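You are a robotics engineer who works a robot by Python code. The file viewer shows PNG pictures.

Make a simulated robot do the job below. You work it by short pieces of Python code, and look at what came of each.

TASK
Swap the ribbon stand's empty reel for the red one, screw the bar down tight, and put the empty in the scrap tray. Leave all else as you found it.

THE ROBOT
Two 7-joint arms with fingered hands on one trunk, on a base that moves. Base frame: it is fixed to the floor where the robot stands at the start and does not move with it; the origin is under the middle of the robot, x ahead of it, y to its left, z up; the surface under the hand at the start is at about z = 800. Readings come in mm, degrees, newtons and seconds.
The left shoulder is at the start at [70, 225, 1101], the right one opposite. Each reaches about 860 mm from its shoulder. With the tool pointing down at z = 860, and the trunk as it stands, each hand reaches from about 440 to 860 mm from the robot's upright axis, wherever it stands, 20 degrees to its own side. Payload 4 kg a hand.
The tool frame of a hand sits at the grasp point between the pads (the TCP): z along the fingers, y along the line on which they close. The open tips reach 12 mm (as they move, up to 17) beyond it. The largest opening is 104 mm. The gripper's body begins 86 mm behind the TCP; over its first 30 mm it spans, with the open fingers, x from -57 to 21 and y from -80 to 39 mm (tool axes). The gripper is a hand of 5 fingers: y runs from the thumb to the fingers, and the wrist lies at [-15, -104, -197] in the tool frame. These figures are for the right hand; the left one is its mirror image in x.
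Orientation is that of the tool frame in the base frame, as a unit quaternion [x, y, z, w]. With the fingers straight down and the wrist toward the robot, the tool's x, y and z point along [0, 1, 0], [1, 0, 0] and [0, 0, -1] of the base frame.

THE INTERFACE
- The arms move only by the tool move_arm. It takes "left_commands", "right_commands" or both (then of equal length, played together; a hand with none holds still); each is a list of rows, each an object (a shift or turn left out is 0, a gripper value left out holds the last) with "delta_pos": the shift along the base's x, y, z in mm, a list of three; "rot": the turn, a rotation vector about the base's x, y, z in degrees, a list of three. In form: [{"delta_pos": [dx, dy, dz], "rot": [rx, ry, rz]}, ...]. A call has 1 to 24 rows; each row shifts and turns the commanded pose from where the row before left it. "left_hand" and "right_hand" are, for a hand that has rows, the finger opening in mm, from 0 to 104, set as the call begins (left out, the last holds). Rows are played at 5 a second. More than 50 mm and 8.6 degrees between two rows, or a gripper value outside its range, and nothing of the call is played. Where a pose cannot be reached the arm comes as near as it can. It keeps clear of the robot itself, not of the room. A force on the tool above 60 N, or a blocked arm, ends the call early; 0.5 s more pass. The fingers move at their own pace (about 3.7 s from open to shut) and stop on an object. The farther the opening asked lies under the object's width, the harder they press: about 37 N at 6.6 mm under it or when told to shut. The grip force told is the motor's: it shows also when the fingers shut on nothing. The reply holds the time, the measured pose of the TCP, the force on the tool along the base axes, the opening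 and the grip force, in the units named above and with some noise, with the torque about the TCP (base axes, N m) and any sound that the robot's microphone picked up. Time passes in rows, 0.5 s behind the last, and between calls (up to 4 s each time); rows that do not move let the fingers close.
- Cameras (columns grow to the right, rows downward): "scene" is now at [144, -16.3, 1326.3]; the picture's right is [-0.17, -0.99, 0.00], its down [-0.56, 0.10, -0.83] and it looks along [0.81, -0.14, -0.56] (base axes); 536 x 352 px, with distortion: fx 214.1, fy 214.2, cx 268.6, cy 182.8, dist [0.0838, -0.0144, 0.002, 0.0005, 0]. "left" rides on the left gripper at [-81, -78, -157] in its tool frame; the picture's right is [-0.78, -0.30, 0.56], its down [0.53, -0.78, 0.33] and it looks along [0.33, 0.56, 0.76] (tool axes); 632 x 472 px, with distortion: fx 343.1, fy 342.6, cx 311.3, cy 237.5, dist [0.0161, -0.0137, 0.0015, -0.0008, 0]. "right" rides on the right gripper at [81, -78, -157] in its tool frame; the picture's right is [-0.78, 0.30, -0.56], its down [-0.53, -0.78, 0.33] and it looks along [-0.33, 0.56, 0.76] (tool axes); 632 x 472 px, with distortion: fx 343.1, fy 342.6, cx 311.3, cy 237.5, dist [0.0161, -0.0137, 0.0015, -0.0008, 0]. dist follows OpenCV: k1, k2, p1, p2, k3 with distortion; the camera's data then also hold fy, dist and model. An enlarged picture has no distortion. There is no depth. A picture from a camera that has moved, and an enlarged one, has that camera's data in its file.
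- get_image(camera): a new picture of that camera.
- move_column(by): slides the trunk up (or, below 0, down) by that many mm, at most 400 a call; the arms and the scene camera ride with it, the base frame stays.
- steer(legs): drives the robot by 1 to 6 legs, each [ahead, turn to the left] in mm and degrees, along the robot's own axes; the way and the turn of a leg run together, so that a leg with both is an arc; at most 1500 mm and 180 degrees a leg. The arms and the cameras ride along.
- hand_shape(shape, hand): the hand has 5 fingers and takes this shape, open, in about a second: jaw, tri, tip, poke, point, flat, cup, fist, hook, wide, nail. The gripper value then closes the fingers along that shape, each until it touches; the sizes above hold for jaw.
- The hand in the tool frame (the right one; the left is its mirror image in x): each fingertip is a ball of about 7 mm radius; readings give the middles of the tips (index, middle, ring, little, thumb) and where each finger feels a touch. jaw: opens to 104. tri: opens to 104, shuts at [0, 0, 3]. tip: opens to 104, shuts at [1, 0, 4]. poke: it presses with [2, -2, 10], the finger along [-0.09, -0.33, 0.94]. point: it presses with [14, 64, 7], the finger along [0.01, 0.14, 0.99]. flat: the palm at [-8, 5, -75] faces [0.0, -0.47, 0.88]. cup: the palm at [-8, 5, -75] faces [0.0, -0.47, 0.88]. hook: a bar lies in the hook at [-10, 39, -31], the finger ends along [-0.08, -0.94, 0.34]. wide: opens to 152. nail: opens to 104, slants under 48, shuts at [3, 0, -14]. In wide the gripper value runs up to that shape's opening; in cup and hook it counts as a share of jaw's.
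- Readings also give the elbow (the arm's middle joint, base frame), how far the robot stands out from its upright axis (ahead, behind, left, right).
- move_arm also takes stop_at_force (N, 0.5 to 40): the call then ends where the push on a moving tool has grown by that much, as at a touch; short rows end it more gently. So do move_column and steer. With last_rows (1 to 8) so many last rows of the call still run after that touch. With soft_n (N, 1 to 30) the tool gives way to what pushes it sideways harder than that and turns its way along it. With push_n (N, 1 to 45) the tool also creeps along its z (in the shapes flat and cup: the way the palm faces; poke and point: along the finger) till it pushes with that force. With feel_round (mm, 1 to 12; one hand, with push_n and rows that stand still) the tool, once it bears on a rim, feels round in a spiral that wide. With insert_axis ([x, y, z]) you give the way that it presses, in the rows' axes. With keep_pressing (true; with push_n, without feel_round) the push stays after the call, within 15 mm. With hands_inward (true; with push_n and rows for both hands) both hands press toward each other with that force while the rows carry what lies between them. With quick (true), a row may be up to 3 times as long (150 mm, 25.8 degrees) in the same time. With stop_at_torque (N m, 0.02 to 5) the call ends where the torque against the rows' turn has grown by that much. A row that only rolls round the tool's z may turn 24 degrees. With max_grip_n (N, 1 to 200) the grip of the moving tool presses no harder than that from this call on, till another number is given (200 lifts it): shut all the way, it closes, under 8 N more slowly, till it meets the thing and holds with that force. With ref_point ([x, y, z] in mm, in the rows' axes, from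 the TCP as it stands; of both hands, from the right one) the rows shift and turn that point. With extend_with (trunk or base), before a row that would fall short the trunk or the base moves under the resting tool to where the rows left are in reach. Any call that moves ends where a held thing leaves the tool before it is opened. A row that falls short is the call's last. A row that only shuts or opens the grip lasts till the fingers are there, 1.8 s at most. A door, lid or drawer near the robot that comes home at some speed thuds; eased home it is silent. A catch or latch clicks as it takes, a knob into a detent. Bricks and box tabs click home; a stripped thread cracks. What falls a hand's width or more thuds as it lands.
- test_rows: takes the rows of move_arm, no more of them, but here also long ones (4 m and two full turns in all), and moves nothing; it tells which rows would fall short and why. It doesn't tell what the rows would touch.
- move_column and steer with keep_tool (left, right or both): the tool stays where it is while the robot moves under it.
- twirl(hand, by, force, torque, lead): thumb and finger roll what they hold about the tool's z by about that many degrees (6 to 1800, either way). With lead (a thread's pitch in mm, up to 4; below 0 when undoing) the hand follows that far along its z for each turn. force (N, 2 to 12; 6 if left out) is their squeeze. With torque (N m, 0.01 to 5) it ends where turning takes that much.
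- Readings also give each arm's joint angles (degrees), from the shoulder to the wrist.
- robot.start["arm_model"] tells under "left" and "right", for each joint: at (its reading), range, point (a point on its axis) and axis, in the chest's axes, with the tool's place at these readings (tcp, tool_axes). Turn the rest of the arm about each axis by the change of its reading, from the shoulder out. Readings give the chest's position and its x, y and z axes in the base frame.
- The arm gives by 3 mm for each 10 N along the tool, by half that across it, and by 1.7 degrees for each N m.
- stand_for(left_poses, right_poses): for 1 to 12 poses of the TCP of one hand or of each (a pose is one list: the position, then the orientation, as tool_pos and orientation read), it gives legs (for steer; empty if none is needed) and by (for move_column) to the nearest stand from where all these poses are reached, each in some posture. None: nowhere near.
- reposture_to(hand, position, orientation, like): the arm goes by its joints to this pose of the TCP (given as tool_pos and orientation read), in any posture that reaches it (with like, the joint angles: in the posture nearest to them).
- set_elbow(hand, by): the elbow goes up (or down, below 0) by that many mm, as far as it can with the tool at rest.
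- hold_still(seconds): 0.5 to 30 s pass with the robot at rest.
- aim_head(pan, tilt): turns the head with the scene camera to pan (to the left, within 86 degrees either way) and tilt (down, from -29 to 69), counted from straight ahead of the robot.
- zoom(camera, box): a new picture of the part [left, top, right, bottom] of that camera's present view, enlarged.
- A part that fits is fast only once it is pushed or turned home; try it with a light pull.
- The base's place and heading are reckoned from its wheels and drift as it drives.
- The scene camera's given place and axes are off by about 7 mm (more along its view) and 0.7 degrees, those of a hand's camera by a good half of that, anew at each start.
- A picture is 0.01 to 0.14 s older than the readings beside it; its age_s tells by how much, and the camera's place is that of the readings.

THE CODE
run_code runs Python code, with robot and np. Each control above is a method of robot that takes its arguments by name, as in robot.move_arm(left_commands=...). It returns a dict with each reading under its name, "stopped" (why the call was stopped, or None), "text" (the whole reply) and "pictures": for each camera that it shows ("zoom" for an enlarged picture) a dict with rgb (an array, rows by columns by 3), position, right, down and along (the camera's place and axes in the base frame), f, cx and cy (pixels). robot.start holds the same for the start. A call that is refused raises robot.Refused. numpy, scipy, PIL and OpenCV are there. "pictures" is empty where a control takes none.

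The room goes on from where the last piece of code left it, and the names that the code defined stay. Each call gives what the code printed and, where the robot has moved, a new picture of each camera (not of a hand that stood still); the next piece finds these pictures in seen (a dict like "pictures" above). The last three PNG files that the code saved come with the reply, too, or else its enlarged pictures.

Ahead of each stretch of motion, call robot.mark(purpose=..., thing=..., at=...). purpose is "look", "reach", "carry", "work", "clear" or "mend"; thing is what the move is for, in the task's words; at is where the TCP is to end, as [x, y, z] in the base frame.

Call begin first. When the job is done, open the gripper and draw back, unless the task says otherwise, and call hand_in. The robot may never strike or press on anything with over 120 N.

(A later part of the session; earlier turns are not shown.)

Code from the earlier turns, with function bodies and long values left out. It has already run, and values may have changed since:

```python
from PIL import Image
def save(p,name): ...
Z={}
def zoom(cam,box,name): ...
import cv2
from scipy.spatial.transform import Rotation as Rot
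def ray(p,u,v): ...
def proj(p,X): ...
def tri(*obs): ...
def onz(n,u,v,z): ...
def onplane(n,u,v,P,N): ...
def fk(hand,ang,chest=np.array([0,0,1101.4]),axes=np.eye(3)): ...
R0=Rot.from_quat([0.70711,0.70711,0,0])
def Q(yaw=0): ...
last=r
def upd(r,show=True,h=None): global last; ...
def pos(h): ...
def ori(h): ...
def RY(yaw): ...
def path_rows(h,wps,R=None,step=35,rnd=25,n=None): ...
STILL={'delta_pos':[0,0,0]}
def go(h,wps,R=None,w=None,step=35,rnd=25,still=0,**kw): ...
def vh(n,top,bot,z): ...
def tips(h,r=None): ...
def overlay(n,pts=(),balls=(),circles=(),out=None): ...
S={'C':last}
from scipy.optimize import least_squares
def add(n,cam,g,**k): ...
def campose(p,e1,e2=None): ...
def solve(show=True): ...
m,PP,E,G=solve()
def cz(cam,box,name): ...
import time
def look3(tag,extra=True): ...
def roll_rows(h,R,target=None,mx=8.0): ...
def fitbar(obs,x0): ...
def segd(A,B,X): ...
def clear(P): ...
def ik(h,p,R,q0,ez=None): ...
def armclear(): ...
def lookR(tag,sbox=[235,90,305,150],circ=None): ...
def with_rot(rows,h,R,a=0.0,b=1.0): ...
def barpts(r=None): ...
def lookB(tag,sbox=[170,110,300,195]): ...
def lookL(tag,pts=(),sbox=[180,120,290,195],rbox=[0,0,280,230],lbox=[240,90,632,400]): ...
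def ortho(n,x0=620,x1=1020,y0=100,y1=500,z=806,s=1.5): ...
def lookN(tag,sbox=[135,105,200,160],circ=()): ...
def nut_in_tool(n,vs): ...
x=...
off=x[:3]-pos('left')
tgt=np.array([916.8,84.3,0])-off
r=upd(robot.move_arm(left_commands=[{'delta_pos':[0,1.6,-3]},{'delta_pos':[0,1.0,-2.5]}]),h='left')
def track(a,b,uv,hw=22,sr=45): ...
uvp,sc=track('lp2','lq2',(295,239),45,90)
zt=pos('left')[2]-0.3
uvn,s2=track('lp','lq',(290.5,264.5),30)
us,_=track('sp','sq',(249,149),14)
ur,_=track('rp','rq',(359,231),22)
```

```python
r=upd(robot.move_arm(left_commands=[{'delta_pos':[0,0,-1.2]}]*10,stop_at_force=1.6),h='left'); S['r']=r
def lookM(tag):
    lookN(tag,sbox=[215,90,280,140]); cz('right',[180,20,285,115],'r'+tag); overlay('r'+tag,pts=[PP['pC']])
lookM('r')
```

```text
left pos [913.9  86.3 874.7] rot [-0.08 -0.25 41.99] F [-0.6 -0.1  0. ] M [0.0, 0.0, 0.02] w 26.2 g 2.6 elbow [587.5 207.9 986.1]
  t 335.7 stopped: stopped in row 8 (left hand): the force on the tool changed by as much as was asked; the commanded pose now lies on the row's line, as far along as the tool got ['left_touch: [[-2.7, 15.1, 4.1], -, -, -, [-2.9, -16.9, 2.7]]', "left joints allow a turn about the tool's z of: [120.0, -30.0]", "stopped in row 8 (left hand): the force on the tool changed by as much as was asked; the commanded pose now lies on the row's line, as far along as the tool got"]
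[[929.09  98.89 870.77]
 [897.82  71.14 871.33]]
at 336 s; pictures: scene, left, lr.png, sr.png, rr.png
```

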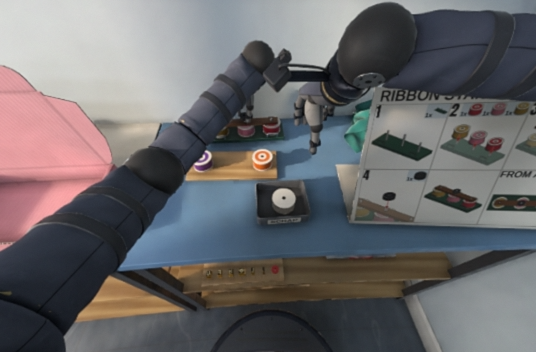

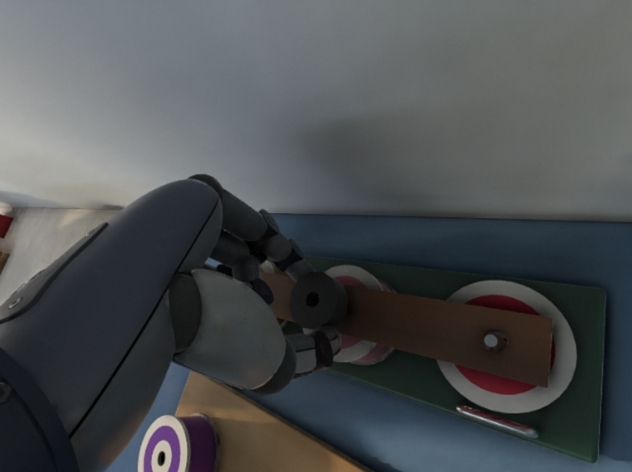

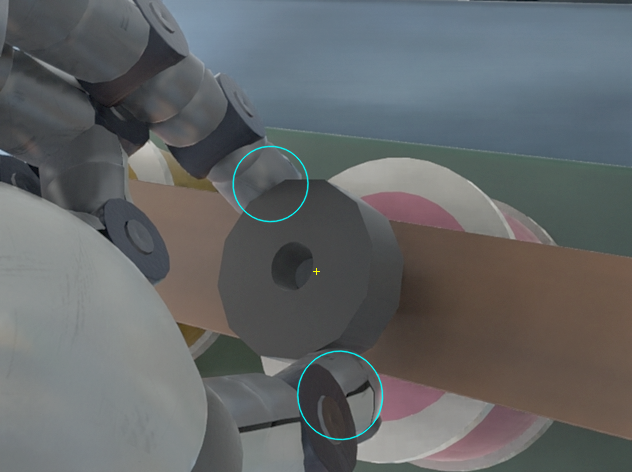

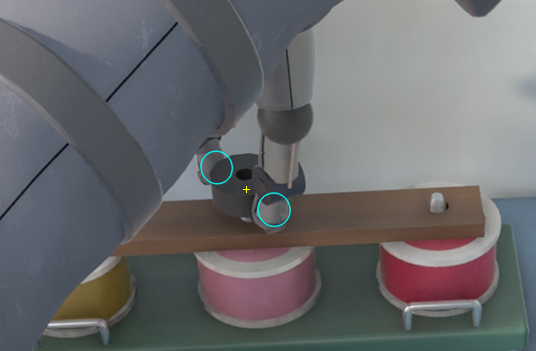

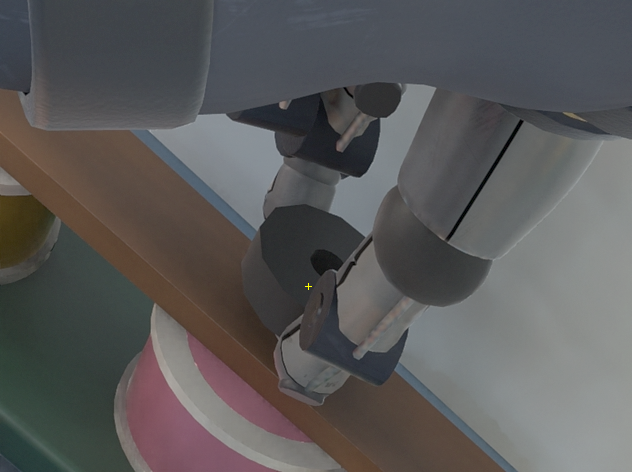

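```python
robot.mark(purpose='work',thing='nut of the bar',at=[916,85,864])
rows=[{'delta_pos':[0,0,-0.6 if i<3 else -0.04],'rot':[0,0,-8.3]} for i in range(11)]
r=upd(robot.move_arm(left_commands=rows,ref_point=[1.5,-0.9,0]),h='left'); S['s']=r
lookM('s')
```

```text
left pos [919.1  86.6 872.4] rot [ -0.17  -0.33 -49.5 ] F [ 3.9 -0.5  0. ] M [0.02, -0.02, 0.03] w 26.1 g 5.8 elbow [583.2 287.5 986.1]
  t 338.4 stopped: None ['left_touch: [[-2.7, 15.1, 4.0], -, -, -, [-1.2, -12.9, 3.8]]', "left joints allow a turn about the tool's z of: [30.0, -120.0]"]
[[932.19  71.58 868.93]
 [906.71 100.19 868.78]]
at 338 s; pictures: scene, left, ls.png, ss.png, rs.png
```

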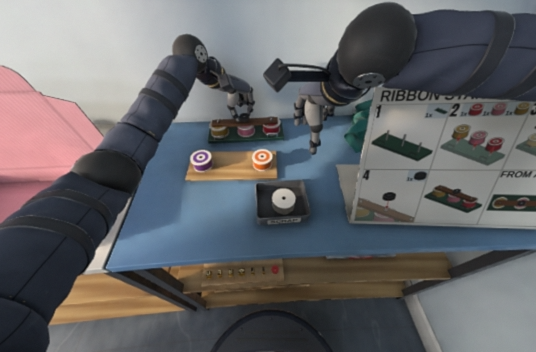

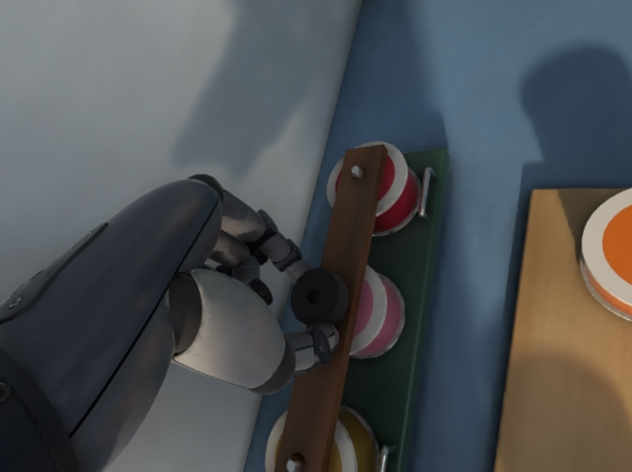

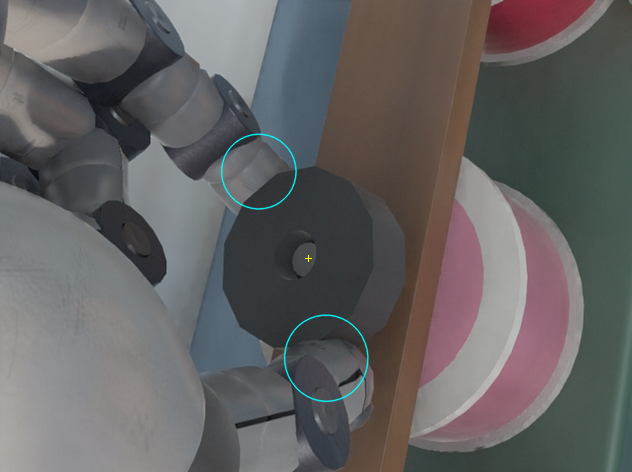

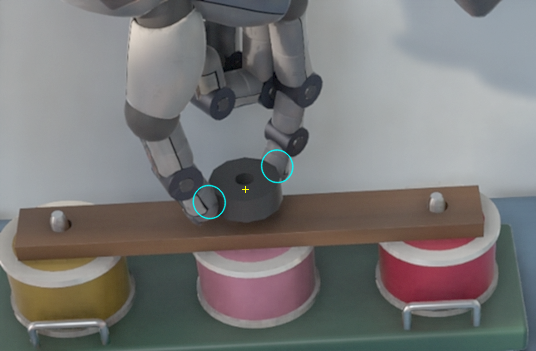

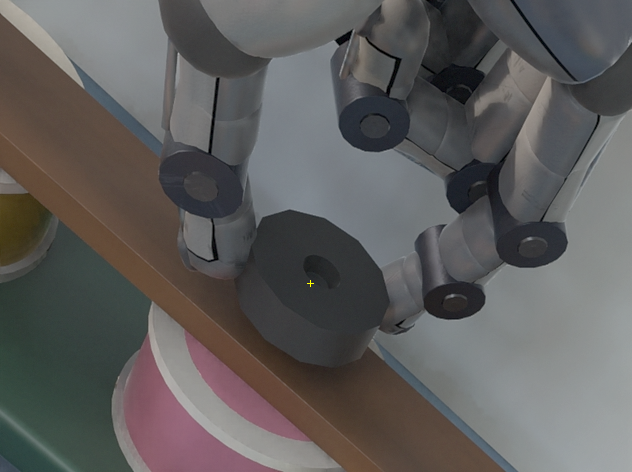

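```python
def stroke(pre=(0,0,0),dz=-0.32,n=11,grip=7,show=True,**kw):
    back=[{'delta_pos':[(pre[0]-1.6*n/11)/n,(pre[1]+1.7*n/11)/n,pre[2]/n],'rot':[0,0,8.4]}]*n
    a=upd(robot.move_arm(left_commands=[STILL]+back,left_hand=42),show=False)
    cz('left',[240,215,400,365],'lopen')
    fw=[{'delta_pos':[1.6/11,-1.7/11,dz/n],'rot':[0,0,-8.4]}]*n
    b=upd(robot.move_arm(left_commands=[STILL]+fw,left_hand=0,max_grip_n=grip,**kw),show=False)
    for r in (a,b):
        ex=[l for l in r['text'].split('\n') if 'touch' in l or 'sound' in l or 'hear' in l or 'stopped' in l]
        print(r['clock'],np.array(r['left_tool_pos']),(Rot.from_quat(r['left_orientation'])*R0.inv()).as_rotvec(degrees=True).round(1),'F',np.array(r['left_ft_force']),'M',r['left_moment'][2],'w',r['left_gripper_width'],'g',r['left_gripper_force'],ex)
    return b
t0=time.time()
stroke(pre=(0.7,-3.2,-1.2)); overlay('lopen',out='lopen1')
stroke()
print(time.time()-t0)
lookM('t'); overlay('lopen')
```

```text
342.1 [915.9  88.3 873.3] [-0.2 -0.3 43.4] F [ 0.5 -1.   0.4] M 0.0 w 40.5 g 0.0 []
345.5 [918.6  85.1 871. ] [  0.   -0.7 -49.5] F [2.5 0.7 0.7] M 0.02 w 24.3 g 7.3 ['left_touch: [[1.0, 14.4, 4.1], -, -, -, [-1.4, -16.6, 2.5]]']
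349.2 [916.5  85.3 872.4] [ 0.  -0.3 43.5] F [-0.4  0.9  0.6] M -0.02 w 44.1 g 0.0 []
353.4 [917.5  83.9 873.8] [ -0.1  -0.4 -49.2] F [ 2.3 -1.3 -0.1] M 0.07 w 27.9 g 6.6 ['left_touch: [[0.7, 14.2, 4.5], -, -, -, [-1.3, -15.5, 2.0]]']
28.080894708633423
[[929.39  69.04 870.53]
 [903.66 100.73 871.35]]
at 353 s; pictures: scene, left, st.png, rt.png, lopen.png
```

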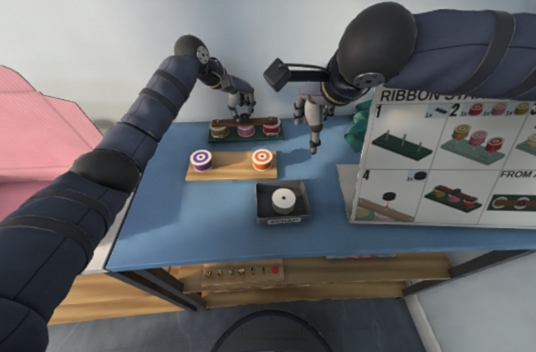

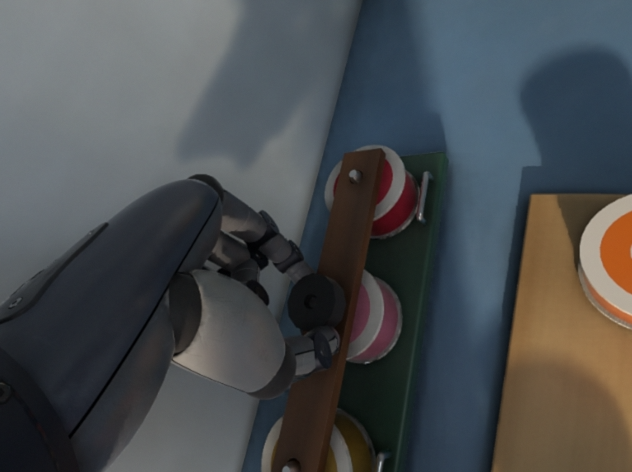

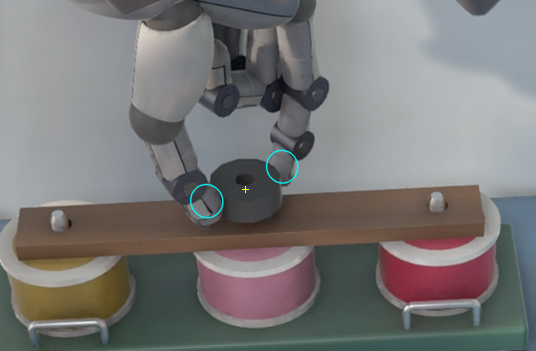

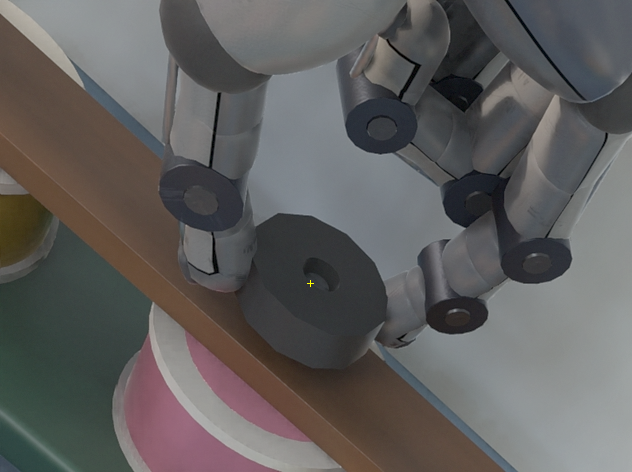

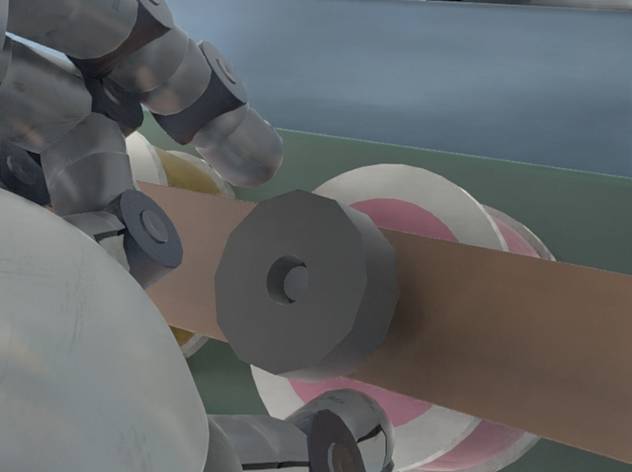

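```python
CV=np.array([2.8,-1.0])
def stroke(pre=(0,0,0),dz=-0.32,n=11,grip=7,**kw):
    back=[{'delta_pos':[float(pre[0]/n-CV[0]/11),float(pre[1]/n-CV[1]/11),pre[2]/n],'rot':[0,0,8.4]}]*n
    a=upd(robot.move_arm(left_commands=[STILL]+back,left_hand=42),show=False)
    cz('left',[240,215,400,365],'lopen')
    fw=[{'delta_pos':[float(CV[0]/11),float(CV[1]/11),dz/n],'rot':[0,0,-8.4]}]*n
    b=upd(robot.move_arm(left_commands=[STILL]+fw,left_hand=0,max_grip_n=grip,**kw),show=False)
    for r in (a,b):
        ex=[l for l in r['text'].split('\n') if 'touch' in l or 'sound' in l or 'hear' in l or 'stopped' in l]
        print(r['clock'],np.array(r['left_tool_pos']),(Rot.from_quat(r['left_orientation'])*R0.inv()).as_rotvec(degrees=True).round(1),'F',np.array(r['left_ft_force']),'M',r['left_moment'][2],'w',r['left_gripper_width'],'g',r['left_gripper_force'],ex)
    return b
NS=3; crops=[]
def snap():
    p=cz('right',[180,20,285,115],'rs%d'%NS); im=np.asarray(p['rgb'])[170:420,170:450]; crops.append((255*(im/255.)**0.55).astype('uint8'))
for k in range(6):
    b=stroke(pre=(0.4,0,-0.8) if k==0 else (0,0,0)); NS+=1; snap()
    if b['stopped'] or b['left_moment'][2]>0.13: break
Image.fromarray(np.vstack([np.hstack(crops[:3]),np.hstack(crops[-3:])])).save('seq.png')
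overlay('lopen'); cz('scene',[215,90,280,140],'su'); overlay('su',pts=[PP['pC']])
```

```text
357.1 [915.2  85.3 871.6] [ 0.  -0.3 43.2] F [ 0.2 -1.1  0.1] M 0.02 w 42.0 g 0.0 []
361.4 [918.4  83.6 872.4] [ -0.1  -0.1 -49.1] F [-0.9 -1.   0.8] M 0.04 w 26.5 g 7.2 ['left_touch: [[-0.4, 13.7, 4.0], -, -, -, [-0.9, -16.4, 3.0]]']
365.1 [915.3  86.5 871.9] [-0.1 -0.2 43.4] F [-0.7 -0.4  0.4] M -0.01 w 42.0 g 0.0 []
368.8 [917.1  83.5 871.3] [  0.2  -0.3 -49.3] F [ 0.5 -0.8 -0.3] M 0.06 w 25.3 g 6.8 ['left_touch: [[-0.5, 14.4, 2.8], -, -, -, [0.1, -14.5, 2.8]]']
373.2 [914.3  86.  871.6] [ 0.2  0.1 43. ] F [-0.8 -0.3  0.2] M 0.01 w 43.7 g 0.0 []
377.1 [919.5  85.9 871.2] [  0.   -0.3 -49.4] F [-0.5  0.2  0.2] M 0.05 w 25.7 g 7.6 ['left_touch: [[-0.9, 14.2, 3.8], -, -, -, [-2.1, -14.8, 3.2]]']
380.8 [913.5  85.8 872. ] [-0.2 -0.2 43.5] F [-0.4 -0.7  0. ] M -0.01 w 42.2 g 0.0 []
384.4 [917.2  84.9 870.5] [ -0.3  -0.3 -49.1] F [ 0.3  0.8 -0.1] M 0.03 w 25.9 g 6.8 ['left_touch: [[0.0, 15.3, 3.8], -, -, -, [-0.2, -15.0, 3.4]]']
388.0 [913.1  86.3 872.5] [-0.2 -0.2 43.3] F [-0.2 -0.1  0.6] M -0.02 w 41.6 g 0.1 []
391.7 [919.6  85.6 871.5] [ -0.1  -0.1 -49. ] F [-0.5  1.2  0. ] M 0.05 w 24.2 g 6.7 ['left_touch: [[0.0, 14.9, 3.3], -, -, -, [-0.6, -15.8, 2.3]]']
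395.5 [915.8  86.1 872.8] [ 0.2  0.  43.1] F [ 0.3 -0.4 -0.3] M -0.01 w 40.7 g 0.1 []
399.2 [918.7  85.2 872.4] [ -0.1  -0.1 -49.1] F [-0.8  0.4  0.1] M 0.04 w 24.9 g 6.9 ['left_touch: [[-0.3, 14.8, 4.1], -, -, -, [0.0, -14.9, 3.3]]']
at 399 s; pictures: scene, left, seq.png, lopen.png, su.png
```

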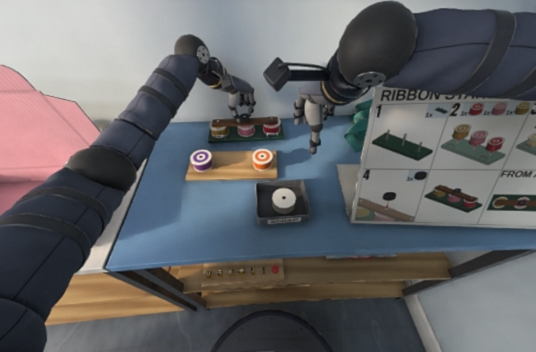

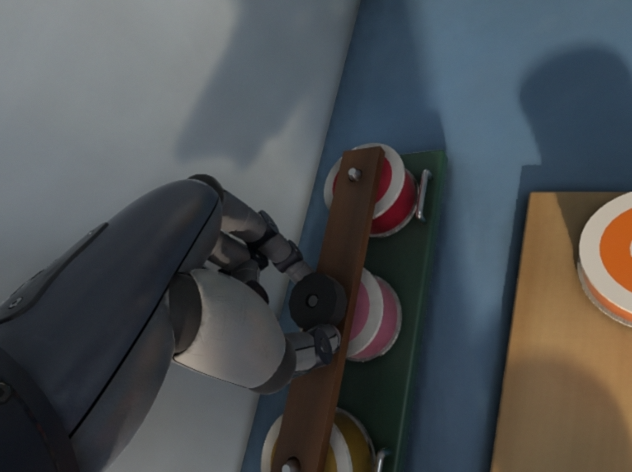

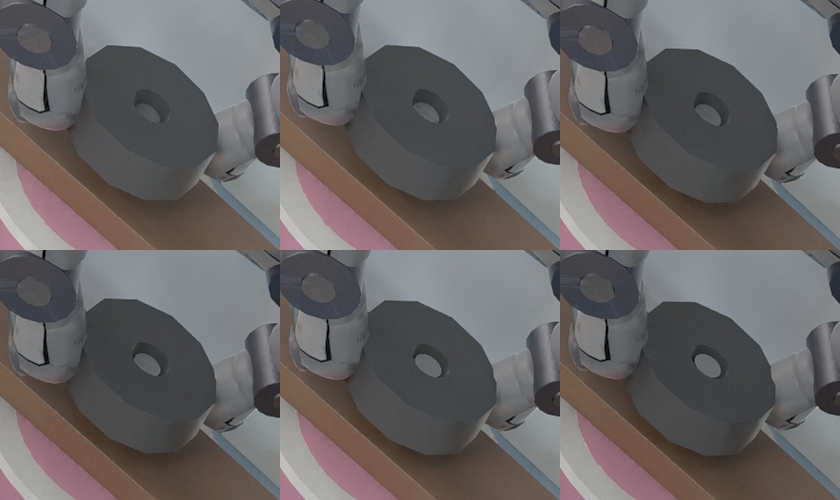

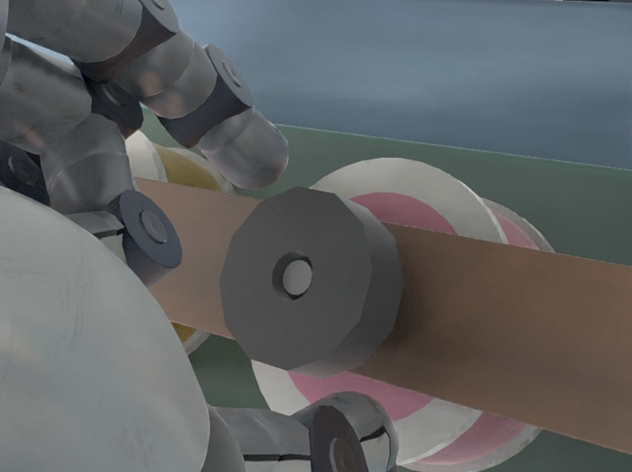

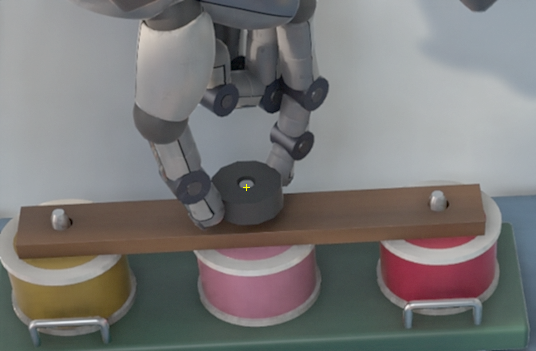

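```python
crops=[]
for k in range(6):
    b=stroke(pre=(0,0,-3.5) if k==0 else (0,0,0)); NS+=1; snap()
    if b['stopped'] or b['left_moment'][2]>0.13: break
while len(crops)<6: crops.append(crops[-1])
Image.fromarray(np.vstack([np.hstack(crops[:3]),np.hstack(crops[-3:])])).save('seq.png')
overlay('lopen'); cz('scene',[215,90,280,140],'su'); overlay('su',pts=[PP['pC']]); print(NS,last['chest position'])
```

```text
402.9 [913.9  84.8 869.8] [-0.3 -0.3 43.2] F [-0.6 -0.7  0.2] M -0.01 w 41.2 g 0.0 []
406.6 [918.5  85.3 868.7] [  0.   -0.2 -49.3] F [-0.7  0.   0.9] M 0.03 w 25.8 g 7.0 ['left_touch: [[-0.5, 14.4, 3.9], -, -, -, [-1.6, -15.2, 3.3]]']
410.3 [916.4  87.4 869.2] [ 0.2 -0.3 43.6] F [ 0.7 -0.3 -0.5] M 0.01 w 41.9 g 0.1 []
414.0 [918.6  85.5 868.5] [  0.   -0.2 -49.3] F [-0.2  0.1  0. ] M 0.02 w 26.0 g 7.2 ['left_touch: [[-0.5, 14.0, 5.2], -, -, -, [0.1, -15.3, 3.4]]']
417.8 [914.1  84.4 868. ] [-0.2 -0.2 43. ] F [ 0.7 -0.1 -0.5] M -0.03 w 42.1 g 0.0 []
421.4 [918.8  83.7 868.9] [ -0.3  -0.1 -49.1] F [-1.6 -0.7  0. ] M 0.04 w 24.5 g 6.9 ['left_touch: [[-0.1, 13.8, 3.9], -, -, -, [-1.3, -16.2, 4.2]]']
425.1 [913.6  84.4 867.7] [-0.2 -0.3 43.5] F [ 0.   0.2 -1.2] M 0.03 w 41.7 g 0.1 []
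428.7 [917.8  86.1 868. ] [ -0.1  -0.1 -49. ] F [-0.2  1.8  0.6] M 0.13 w 25.7 g 6.4 ['left_touch: [[-1.9, 17.5, 8.6], -, -, -, [-1.6, -17.3, 4.3]]']
432.4 [914.4  84.7 868. ] [-0.1 -0.2 43.3] F [0.1 0.6 0.5] M 0.03 w 42.5 g 0.0 []
436.6 [918.2  85.7 868. ] [ -0.1  -0.3 -49. ] F [-1.4 -1.5 -0.5] M 0.03 w 25.0 g 7.0 ['left_touch: [[0.8, 13.6, 5.0], -, -, -, [0.7, -16.1, 3.0]]']
440.3 [914.7  86.3 869.4] [ 0.2 -0.1 43.6] F [-1.   0.7  0.5] M 0.02 w 41.5 g 0.1 []
444.0 [918.5  84.6 867.4] [ -0.1  -0.3 -49.4] F [ 1.7 -2.4  0.4] M 0.0 w 24.1 g 7.1 ['left_touch: [[-0.2, 13.7, 3.7], -, -, -, [0.5, -14.9, 2.7]]']
15 [209.6, 0.8, 1100.4]
at 444 s; pictures: scene, left, seq.png, lopen.png, su.png
```

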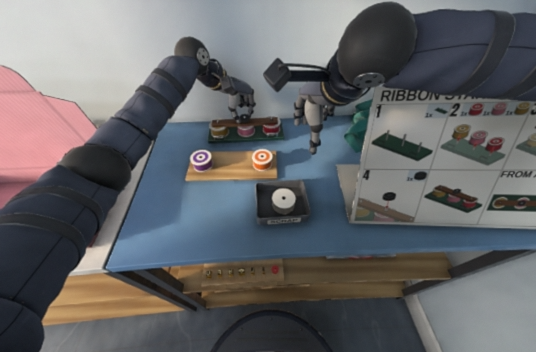

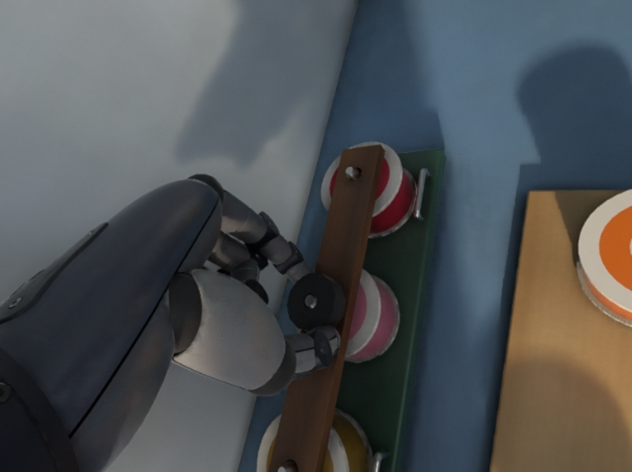

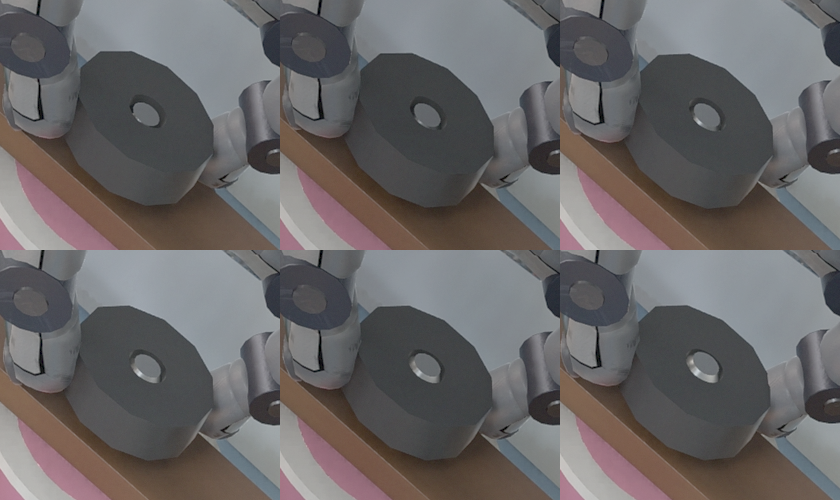

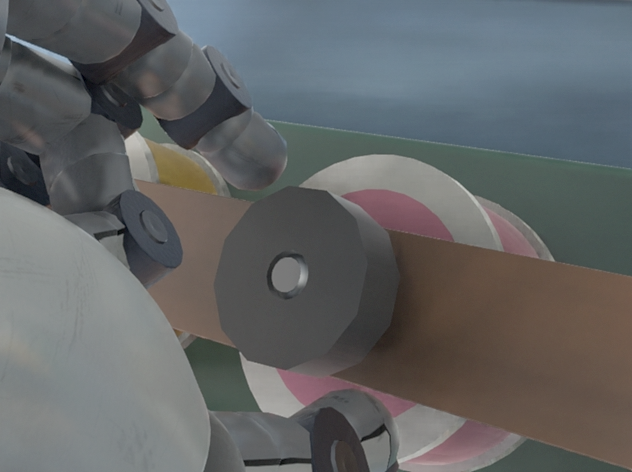

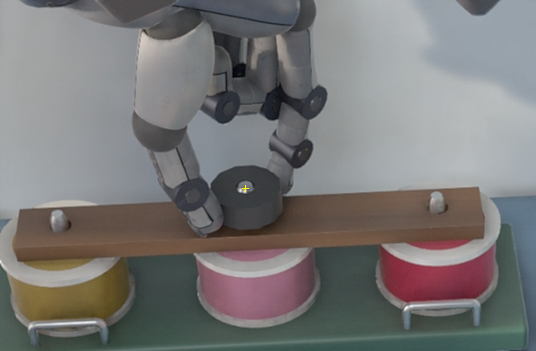

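```python
crops=[]
for k in range(3):
    b=stroke(pre=(0,0,-1.5) if k==0 else (0,0,0),grip=11,stop_at_torque=0.2); NS+=1; snap()
    if b['stopped'] or b['left_moment'][2]>0.16: break
print(b['text'])
Image.fromarray(np.hstack(crops)).save('seq.png')
cz('left',[240,215,400,365],'lv'); overlay('lv'); cz('scene',[215,90,280,140],'sv'); overlay('sv',pts=[PP['pC']]); print(NS)
```

```text
447.6 [914.5  85.6 867.9] [ 0.2 -0.1 43.3] F [-0.5 -0.3  0.4] M 0.02 w 41.4 g 0.0 []
452.2 [919.8  85.5 868.5] [  0.2  -0.3 -49. ] F [-1.5  0.4  2.9] M 0.17 w 26.0 g 10.9 ['left_touch: [[-1.1, 15.7, 5.9], -, -, -, [-2.1, -17.6, 4.3]]']
clock: 452.2
left_tool_pos: [919.8, 85.5, 868.5]
left_orientation: [0.937, 0.35, 0.003, 0.001]
left_ft_force: [-1.5, 0.4, 2.9]
left_moment: [0.01, 0.01, 0.17]
left_gripper_width: 26.0
left_gripper_force: 10.9
left_shape: tip
left_fingertips: [[0.6, 19.2, 2.8], [7.7, -1.6, -59.2], [25.4, -3.9, -66.5], [36.7, -5.5, -71.1], [-2.4, -21.1, 3.2]]
left_touch: [[-1.1, 15.7, 5.9], -, -, -, [-2.1, -17.6, 4.3]]
left_joint angles: [69.0, 15.3, -48.5, 55.2, 65.6, -69.9, -22.6]
left_elbow: [583.0, 298.7, 1000.3]
right_tool_pos: [699.1, -75.0, 985.8]
right_orientation: [0.644, 0.765, 0.001, 0.0]
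right_ft_force: [0.1, -0.5, 0.7]
right_moment: [0.04, 0.0, -0.01]
right_gripper_width: 75.7
right_gripper_force: 0.0
right_shape: tri
right_fingertips: [[9.7, 44.5, 3.1], [-9.3, 45.0, 3.7], [-24.5, -7.3, -54.1], [-36.3, -7.9, -61.7], [0.7, -46.3, 2.3]]
right_joint angles: [101.0, 38.2, -86.3, 121.0, -112.6, 83.9, -105.7]
right_elbow: [547.4, -412.9, 1155.3]
left joints allow a turn about the tool's z of: [30.0, -120.0]
trunk travel left (down, up): [-596.0, 344.0]
robot x, y, heading: [208.4, 1.8, 0.1]
stands out: [772.0, 270.0, 378.0, 478.0]
chest position: [207.2, 1.6, 1101.1]
chest axes: [[1.0, 0.0003, 0.0002], [-0.0003, 1.0, 0.0], [-0.0002, 0.0, 1.0]]
head pan, tilt: [0.1, 52.9]
16
at 452 s; pictures: scene, seq.png, lv.png, sv.png
```

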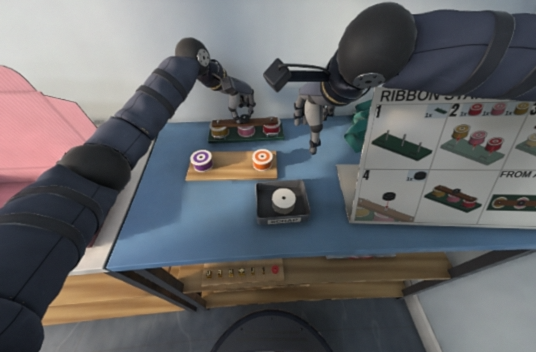

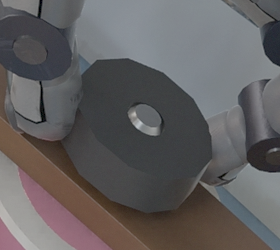

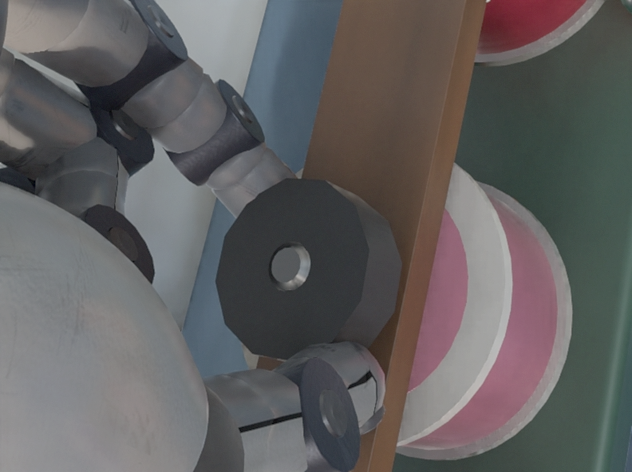

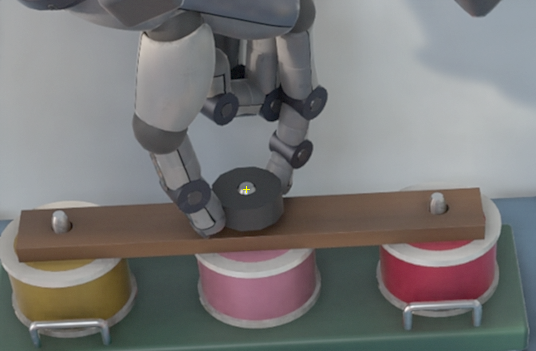

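```python
def nutangle(n,vs,z=867):
    V=np.array([onz(n,*v,z) for v in vs])
    def res(x): return np.hypot(V[:,0]-x[0],V[:,1]-x[1])-x[2]
    c=least_squares(res,[V[:,0].mean(),V[:,1].mean(),16]).x
    a=np.arctan2(V[:,1]-c[1],V[:,0]-c[0]); return c,np.degrees(np.angle(np.mean(np.exp(12j*a))))/12
Z['rBnc']=campose(Z['rBn'],E['right']); Z['lBnc']=campose(Z['lBn'],E['left'])
print('start',nutangle('rBnc',[(283,65),(336,69),(384,92),(420,127),(436,168),(428,203),(396,223),(347,221),(296,199),(256,161),(236,117),(247,82)]),
 nutangle('lBnc',[(329,74),(371,86),(393,118),(389,161),(359,199),(310,223),(256,227),(212,212),(189,180),(196,140),(227,103),(275,80)]))
cz('left',[278,270,348,332],'lw'); overlay('lw'); cz('right',[207,60,257,100],'rw'); overlay('rw')
A=np.asarray(Z['lD']['rgb'])[172:382,170:400]; B=np.asarray(Z['lv']['rgb'])[166:376,192:422]
Image.fromarray((255*(np.hstack([A,B])/255.)**0.55).astype('uint8')).resize((1380,630),Image.LANCZOS).save('cmp.png')
```

```text
start (array([918.18,  85.14,  16.04]), np.float64(3.7609821300759774)) (array([916.33,  86.09,  16.33]), np.float64(5.709643189751041))
at 452 s; pictures: lw.png, rw.png, cmp.png
```

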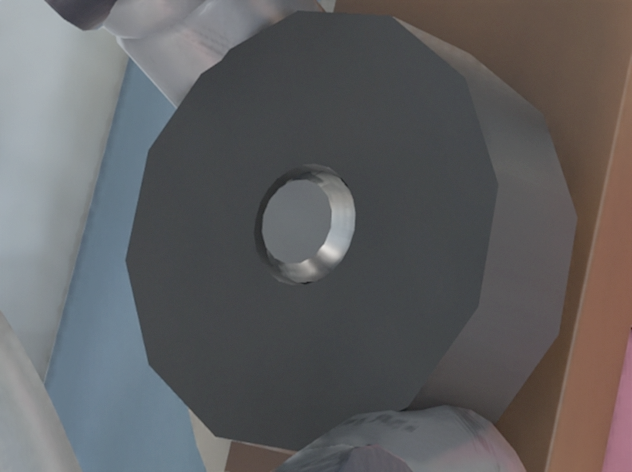

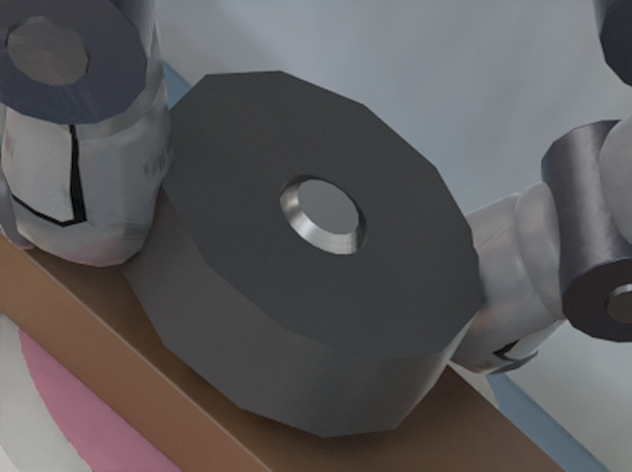

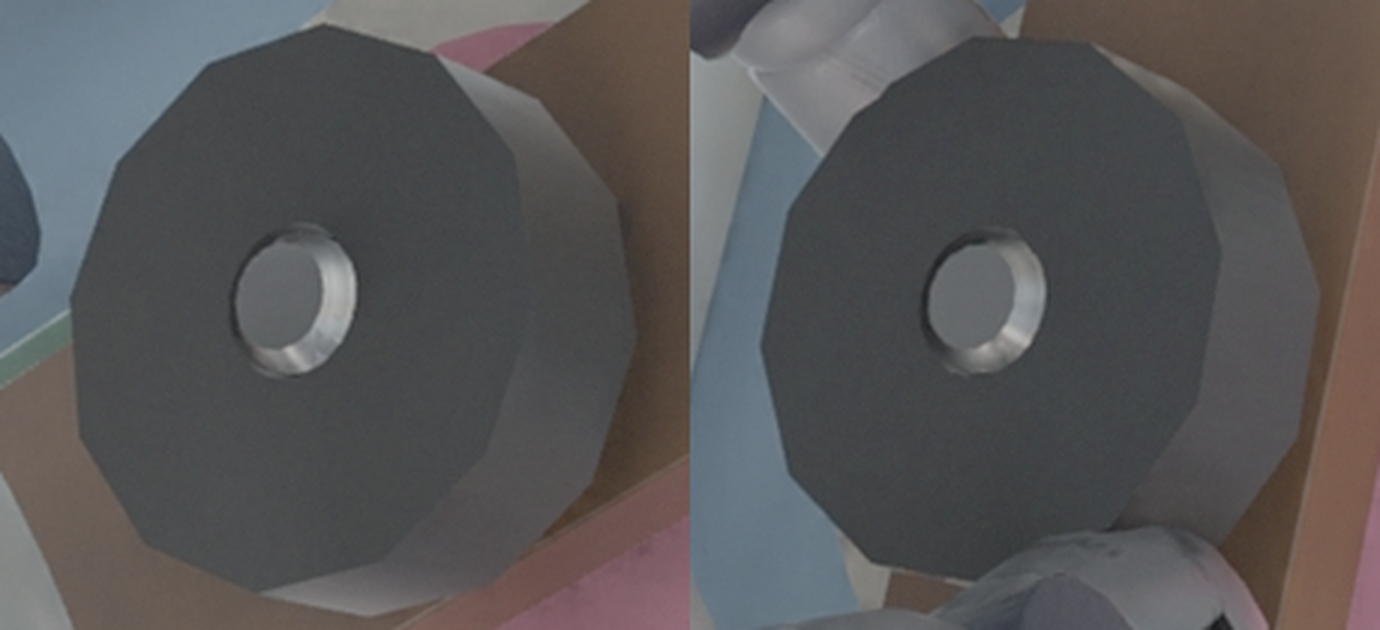

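```python
c,a1=nutangle('lw',[(300,11),(391,15),(467,78),(497,183),(479,305),(217,437),(149,363),(126,260),(148,152)]); 
c2,a2=nutangle('rw',[(206,74),(279,70),(362,103),(433,163),(481,303),(442,352),(366,361),(278,325),(203,257)]); print(a1,a2)
yg=min([a1+15+30*k for k in range(-2,3)],key=lambda a:abs(a-15)); print(yg)
cur=(ori('left')*R0.inv()).as_rotvec(degrees=True)[2]; da=yg-cur; n=int(np.ceil(da/8.4)); f=da/92.4
r=upd(robot.move_arm(left_commands=[STILL]+[{'delta_pos':[float(-CV[0]*f/n),float(-CV[1]*f/n),-1.0/n],'rot':[0,0,float(da/n)]}]*n,left_hand=42),h='left')
cz('right',[207,60,257,100],'rx0'); overlay('rx0')
r=upd(robot.move_arm(left_commands=[STILL]+[{'delta_pos':[0.09,-0.03,0],'rot':[0,0,-3]}]*20+[STILL]*3,left_hand=0,max_grip_n=20,stop_at_torque=0.33),h='left'); S['x']=r
cz('right',[207,60,257,100],'rx'); overlay('rx'); cz('scene',[215,90,280,140],'sx'); overlay('sx',pts=[PP['pC']])
```

```text
-7.788456169006591 -8.045072721266877
7.211543830993409
left pos [916.1  86.4 866.3] rot [-0.24 -0.24  6.97] F [-0.3  0.2  0.1] M [-0.03, 0.02, 0.0] w 41.5 g 0.1 elbow [582.1 284.7 984.4]
  t 455.1 stopped: None ["left joints allow a turn about the tool's z of: [80.0, -60.0]"]
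left pos [918.1  87.  864.7] rot [  0.08   0.08 -38.66] F [-0.6  1.4  0.3] M [-0.01, 0.06, 0.29] w 23.7 g 20.0 elbow [580.4 307.7 990.6]
  t 461.0 stopped: stopped in row 17 (left hand): the torque grew by the amount asked; the commanded pose is now the measured one ['left_touch: [[-2.1, 15.4, 4.5], -, -, -, [-1.7, -19.3, 6.5]]', "left joints allow a turn about the tool's z of: [40.0, -110.0]", 'stopped in row 17 (left hand): the torque grew by the amount asked; the commanded pose is now the measured one']
at 461 s; pictures: scene, left, rx0.png, rx.png, sx.png
```

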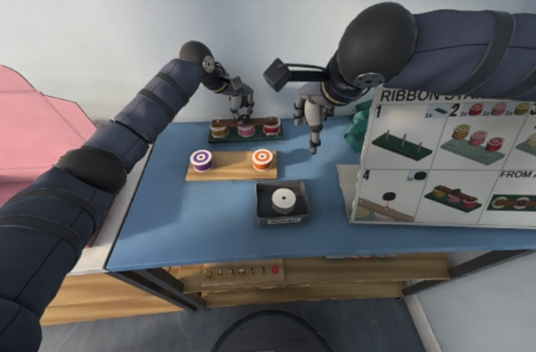

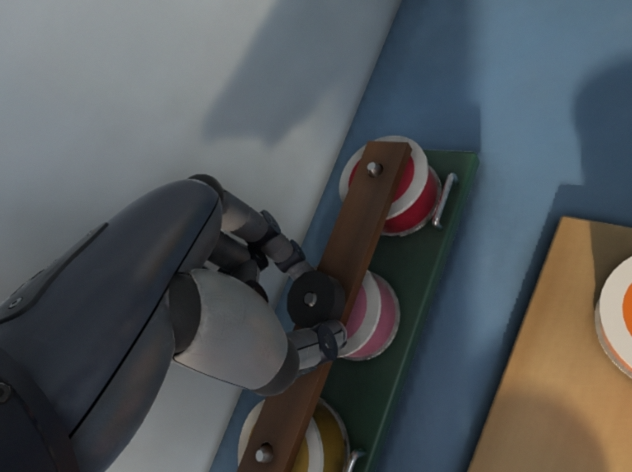

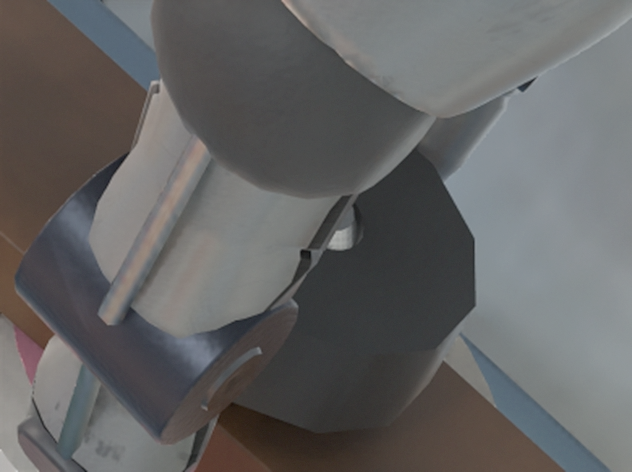

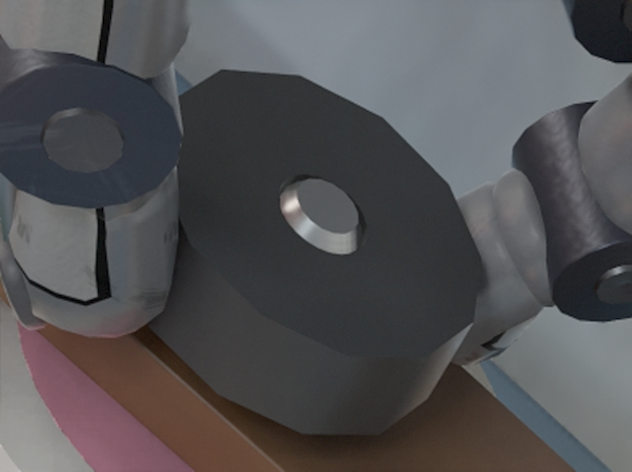

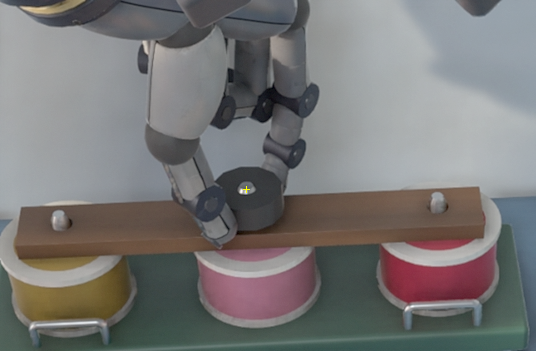

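```python
print(nutangle('rx',[(220,69),(299,75),(382,118),(448,184),(475,317),(427,358),(346,355),(259,310),(193,240)]))
cz('left',[278,270,348,332],'lx'); 
r=upd(robot.move_arm(left_commands=[{'delta_pos':[0.06,-0.02,0],'rot':[0,0,-2]}]*5+[STILL]*3,stop_at_torque=0.18),h='left'); S['y']=r
cz('right',[207,60,257,100],'ry'); overlay('ry'); overlay('lx'); cz('left',[278,270,348,332],'ly'); overlay('ly')
```

```text
(array([921.58,  84.14,  16.1 ]), np.float64(14.592364193798295))
left pos [917.9  86.8 865.8] rot [  0.33   0.17 -41.59] F [1.9 1.  0.8] M [0.06, 0.05, 0.26] w 23.7 g 20.3 elbow [581.6 303.8 993.5]
  t 462.1 stopped: stopped in row 4 (left hand): the torque grew by the amount asked; the commanded pose is now the measured one ['left_touch: [[-1.8, 16.4, 6.5], -, -, -, [-3.6, -18.6, 8.2]]', "left joints allow a turn about the tool's z of: [30.0, -110.0]", 'stopped in row 4 (left hand): the torque grew by the amount asked; the commanded pose is now the measured one']
at 462 s; pictures: scene, left, ry.png, lx.png, ly.png
```

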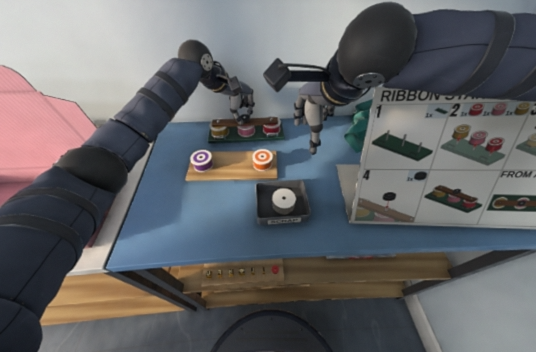

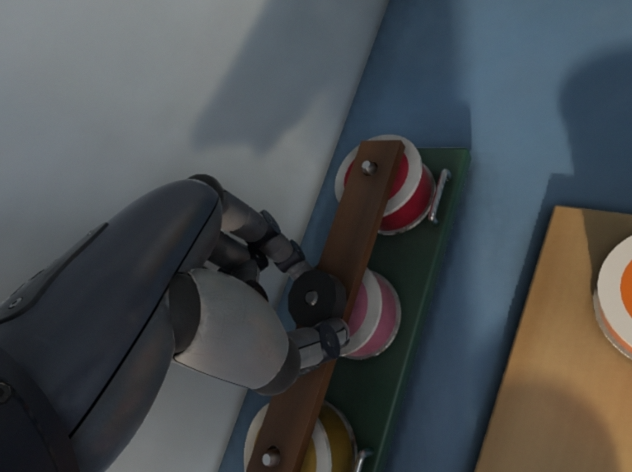

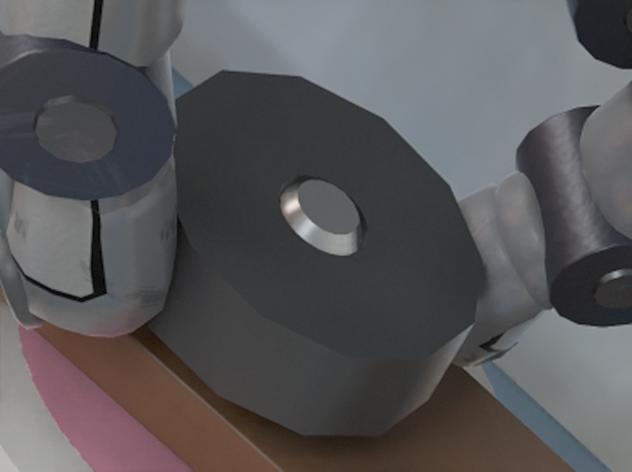

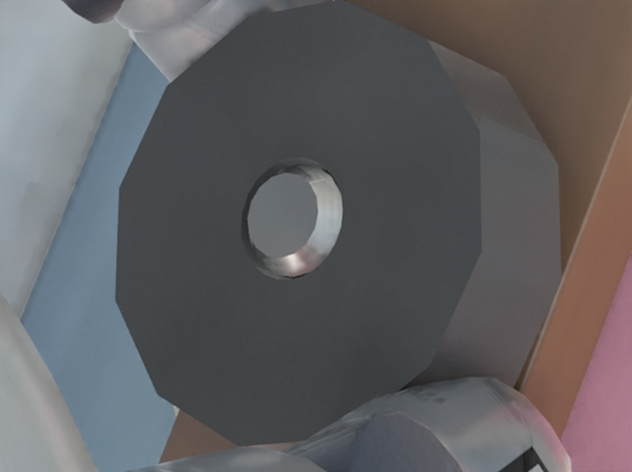

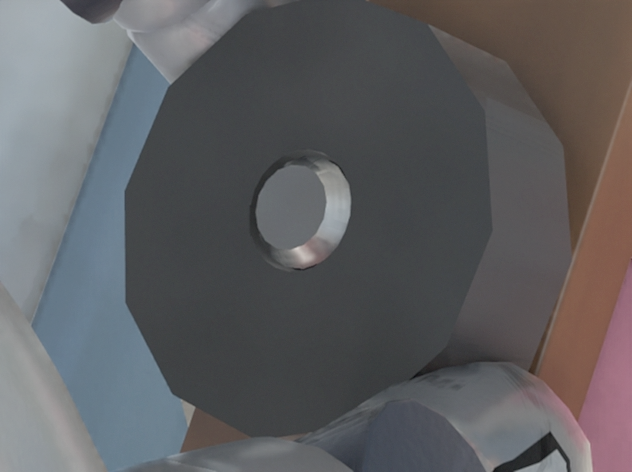

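```python
robot.mark(purpose='clear',thing='nut of the bar',at=[770,250,1010])
rows=with_rot(path_rows('left',[[917,87,915],[770,250,1010]],step=28,rnd=25),'left',RY(0),0.12,1.0)
r=upd(robot.move_arm(left_commands=[STILL]+rows,left_hand=56,max_grip_n=200),h='left'); S['z']=r
cz('scene',[200,105,292,150],'sz'); overlay('sz')
cz('left',[340,40,632,330],'lz'); overlay('lz')
now=robot.get_image(camera='scene')['pictures']['scene']; Z['sz0']=campose(now,E['scene'])
Image.fromarray(np.vstack([Z['sceneB']['rgb'],now['rgb']]).astype('uint8')).resize((1072,1408),Image.LANCZOS).save('cmp.png')
```

```text
left pos [ 768.3  250.4 1010.9] rot [-0.08 -0.24 -0.32] F [0.3 0.2 0.3] M [0.01, -0.02, 0.0] w 56.1 g 0.1 elbow [ 500.5  459.7 1022.3]
  t 466.2 stopped: None ["left joints allow a turn about the tool's z of: [170.0, -150.0]"]
at 466 s; pictures: scene, left, sz.png, lz.png, cmp.png
```

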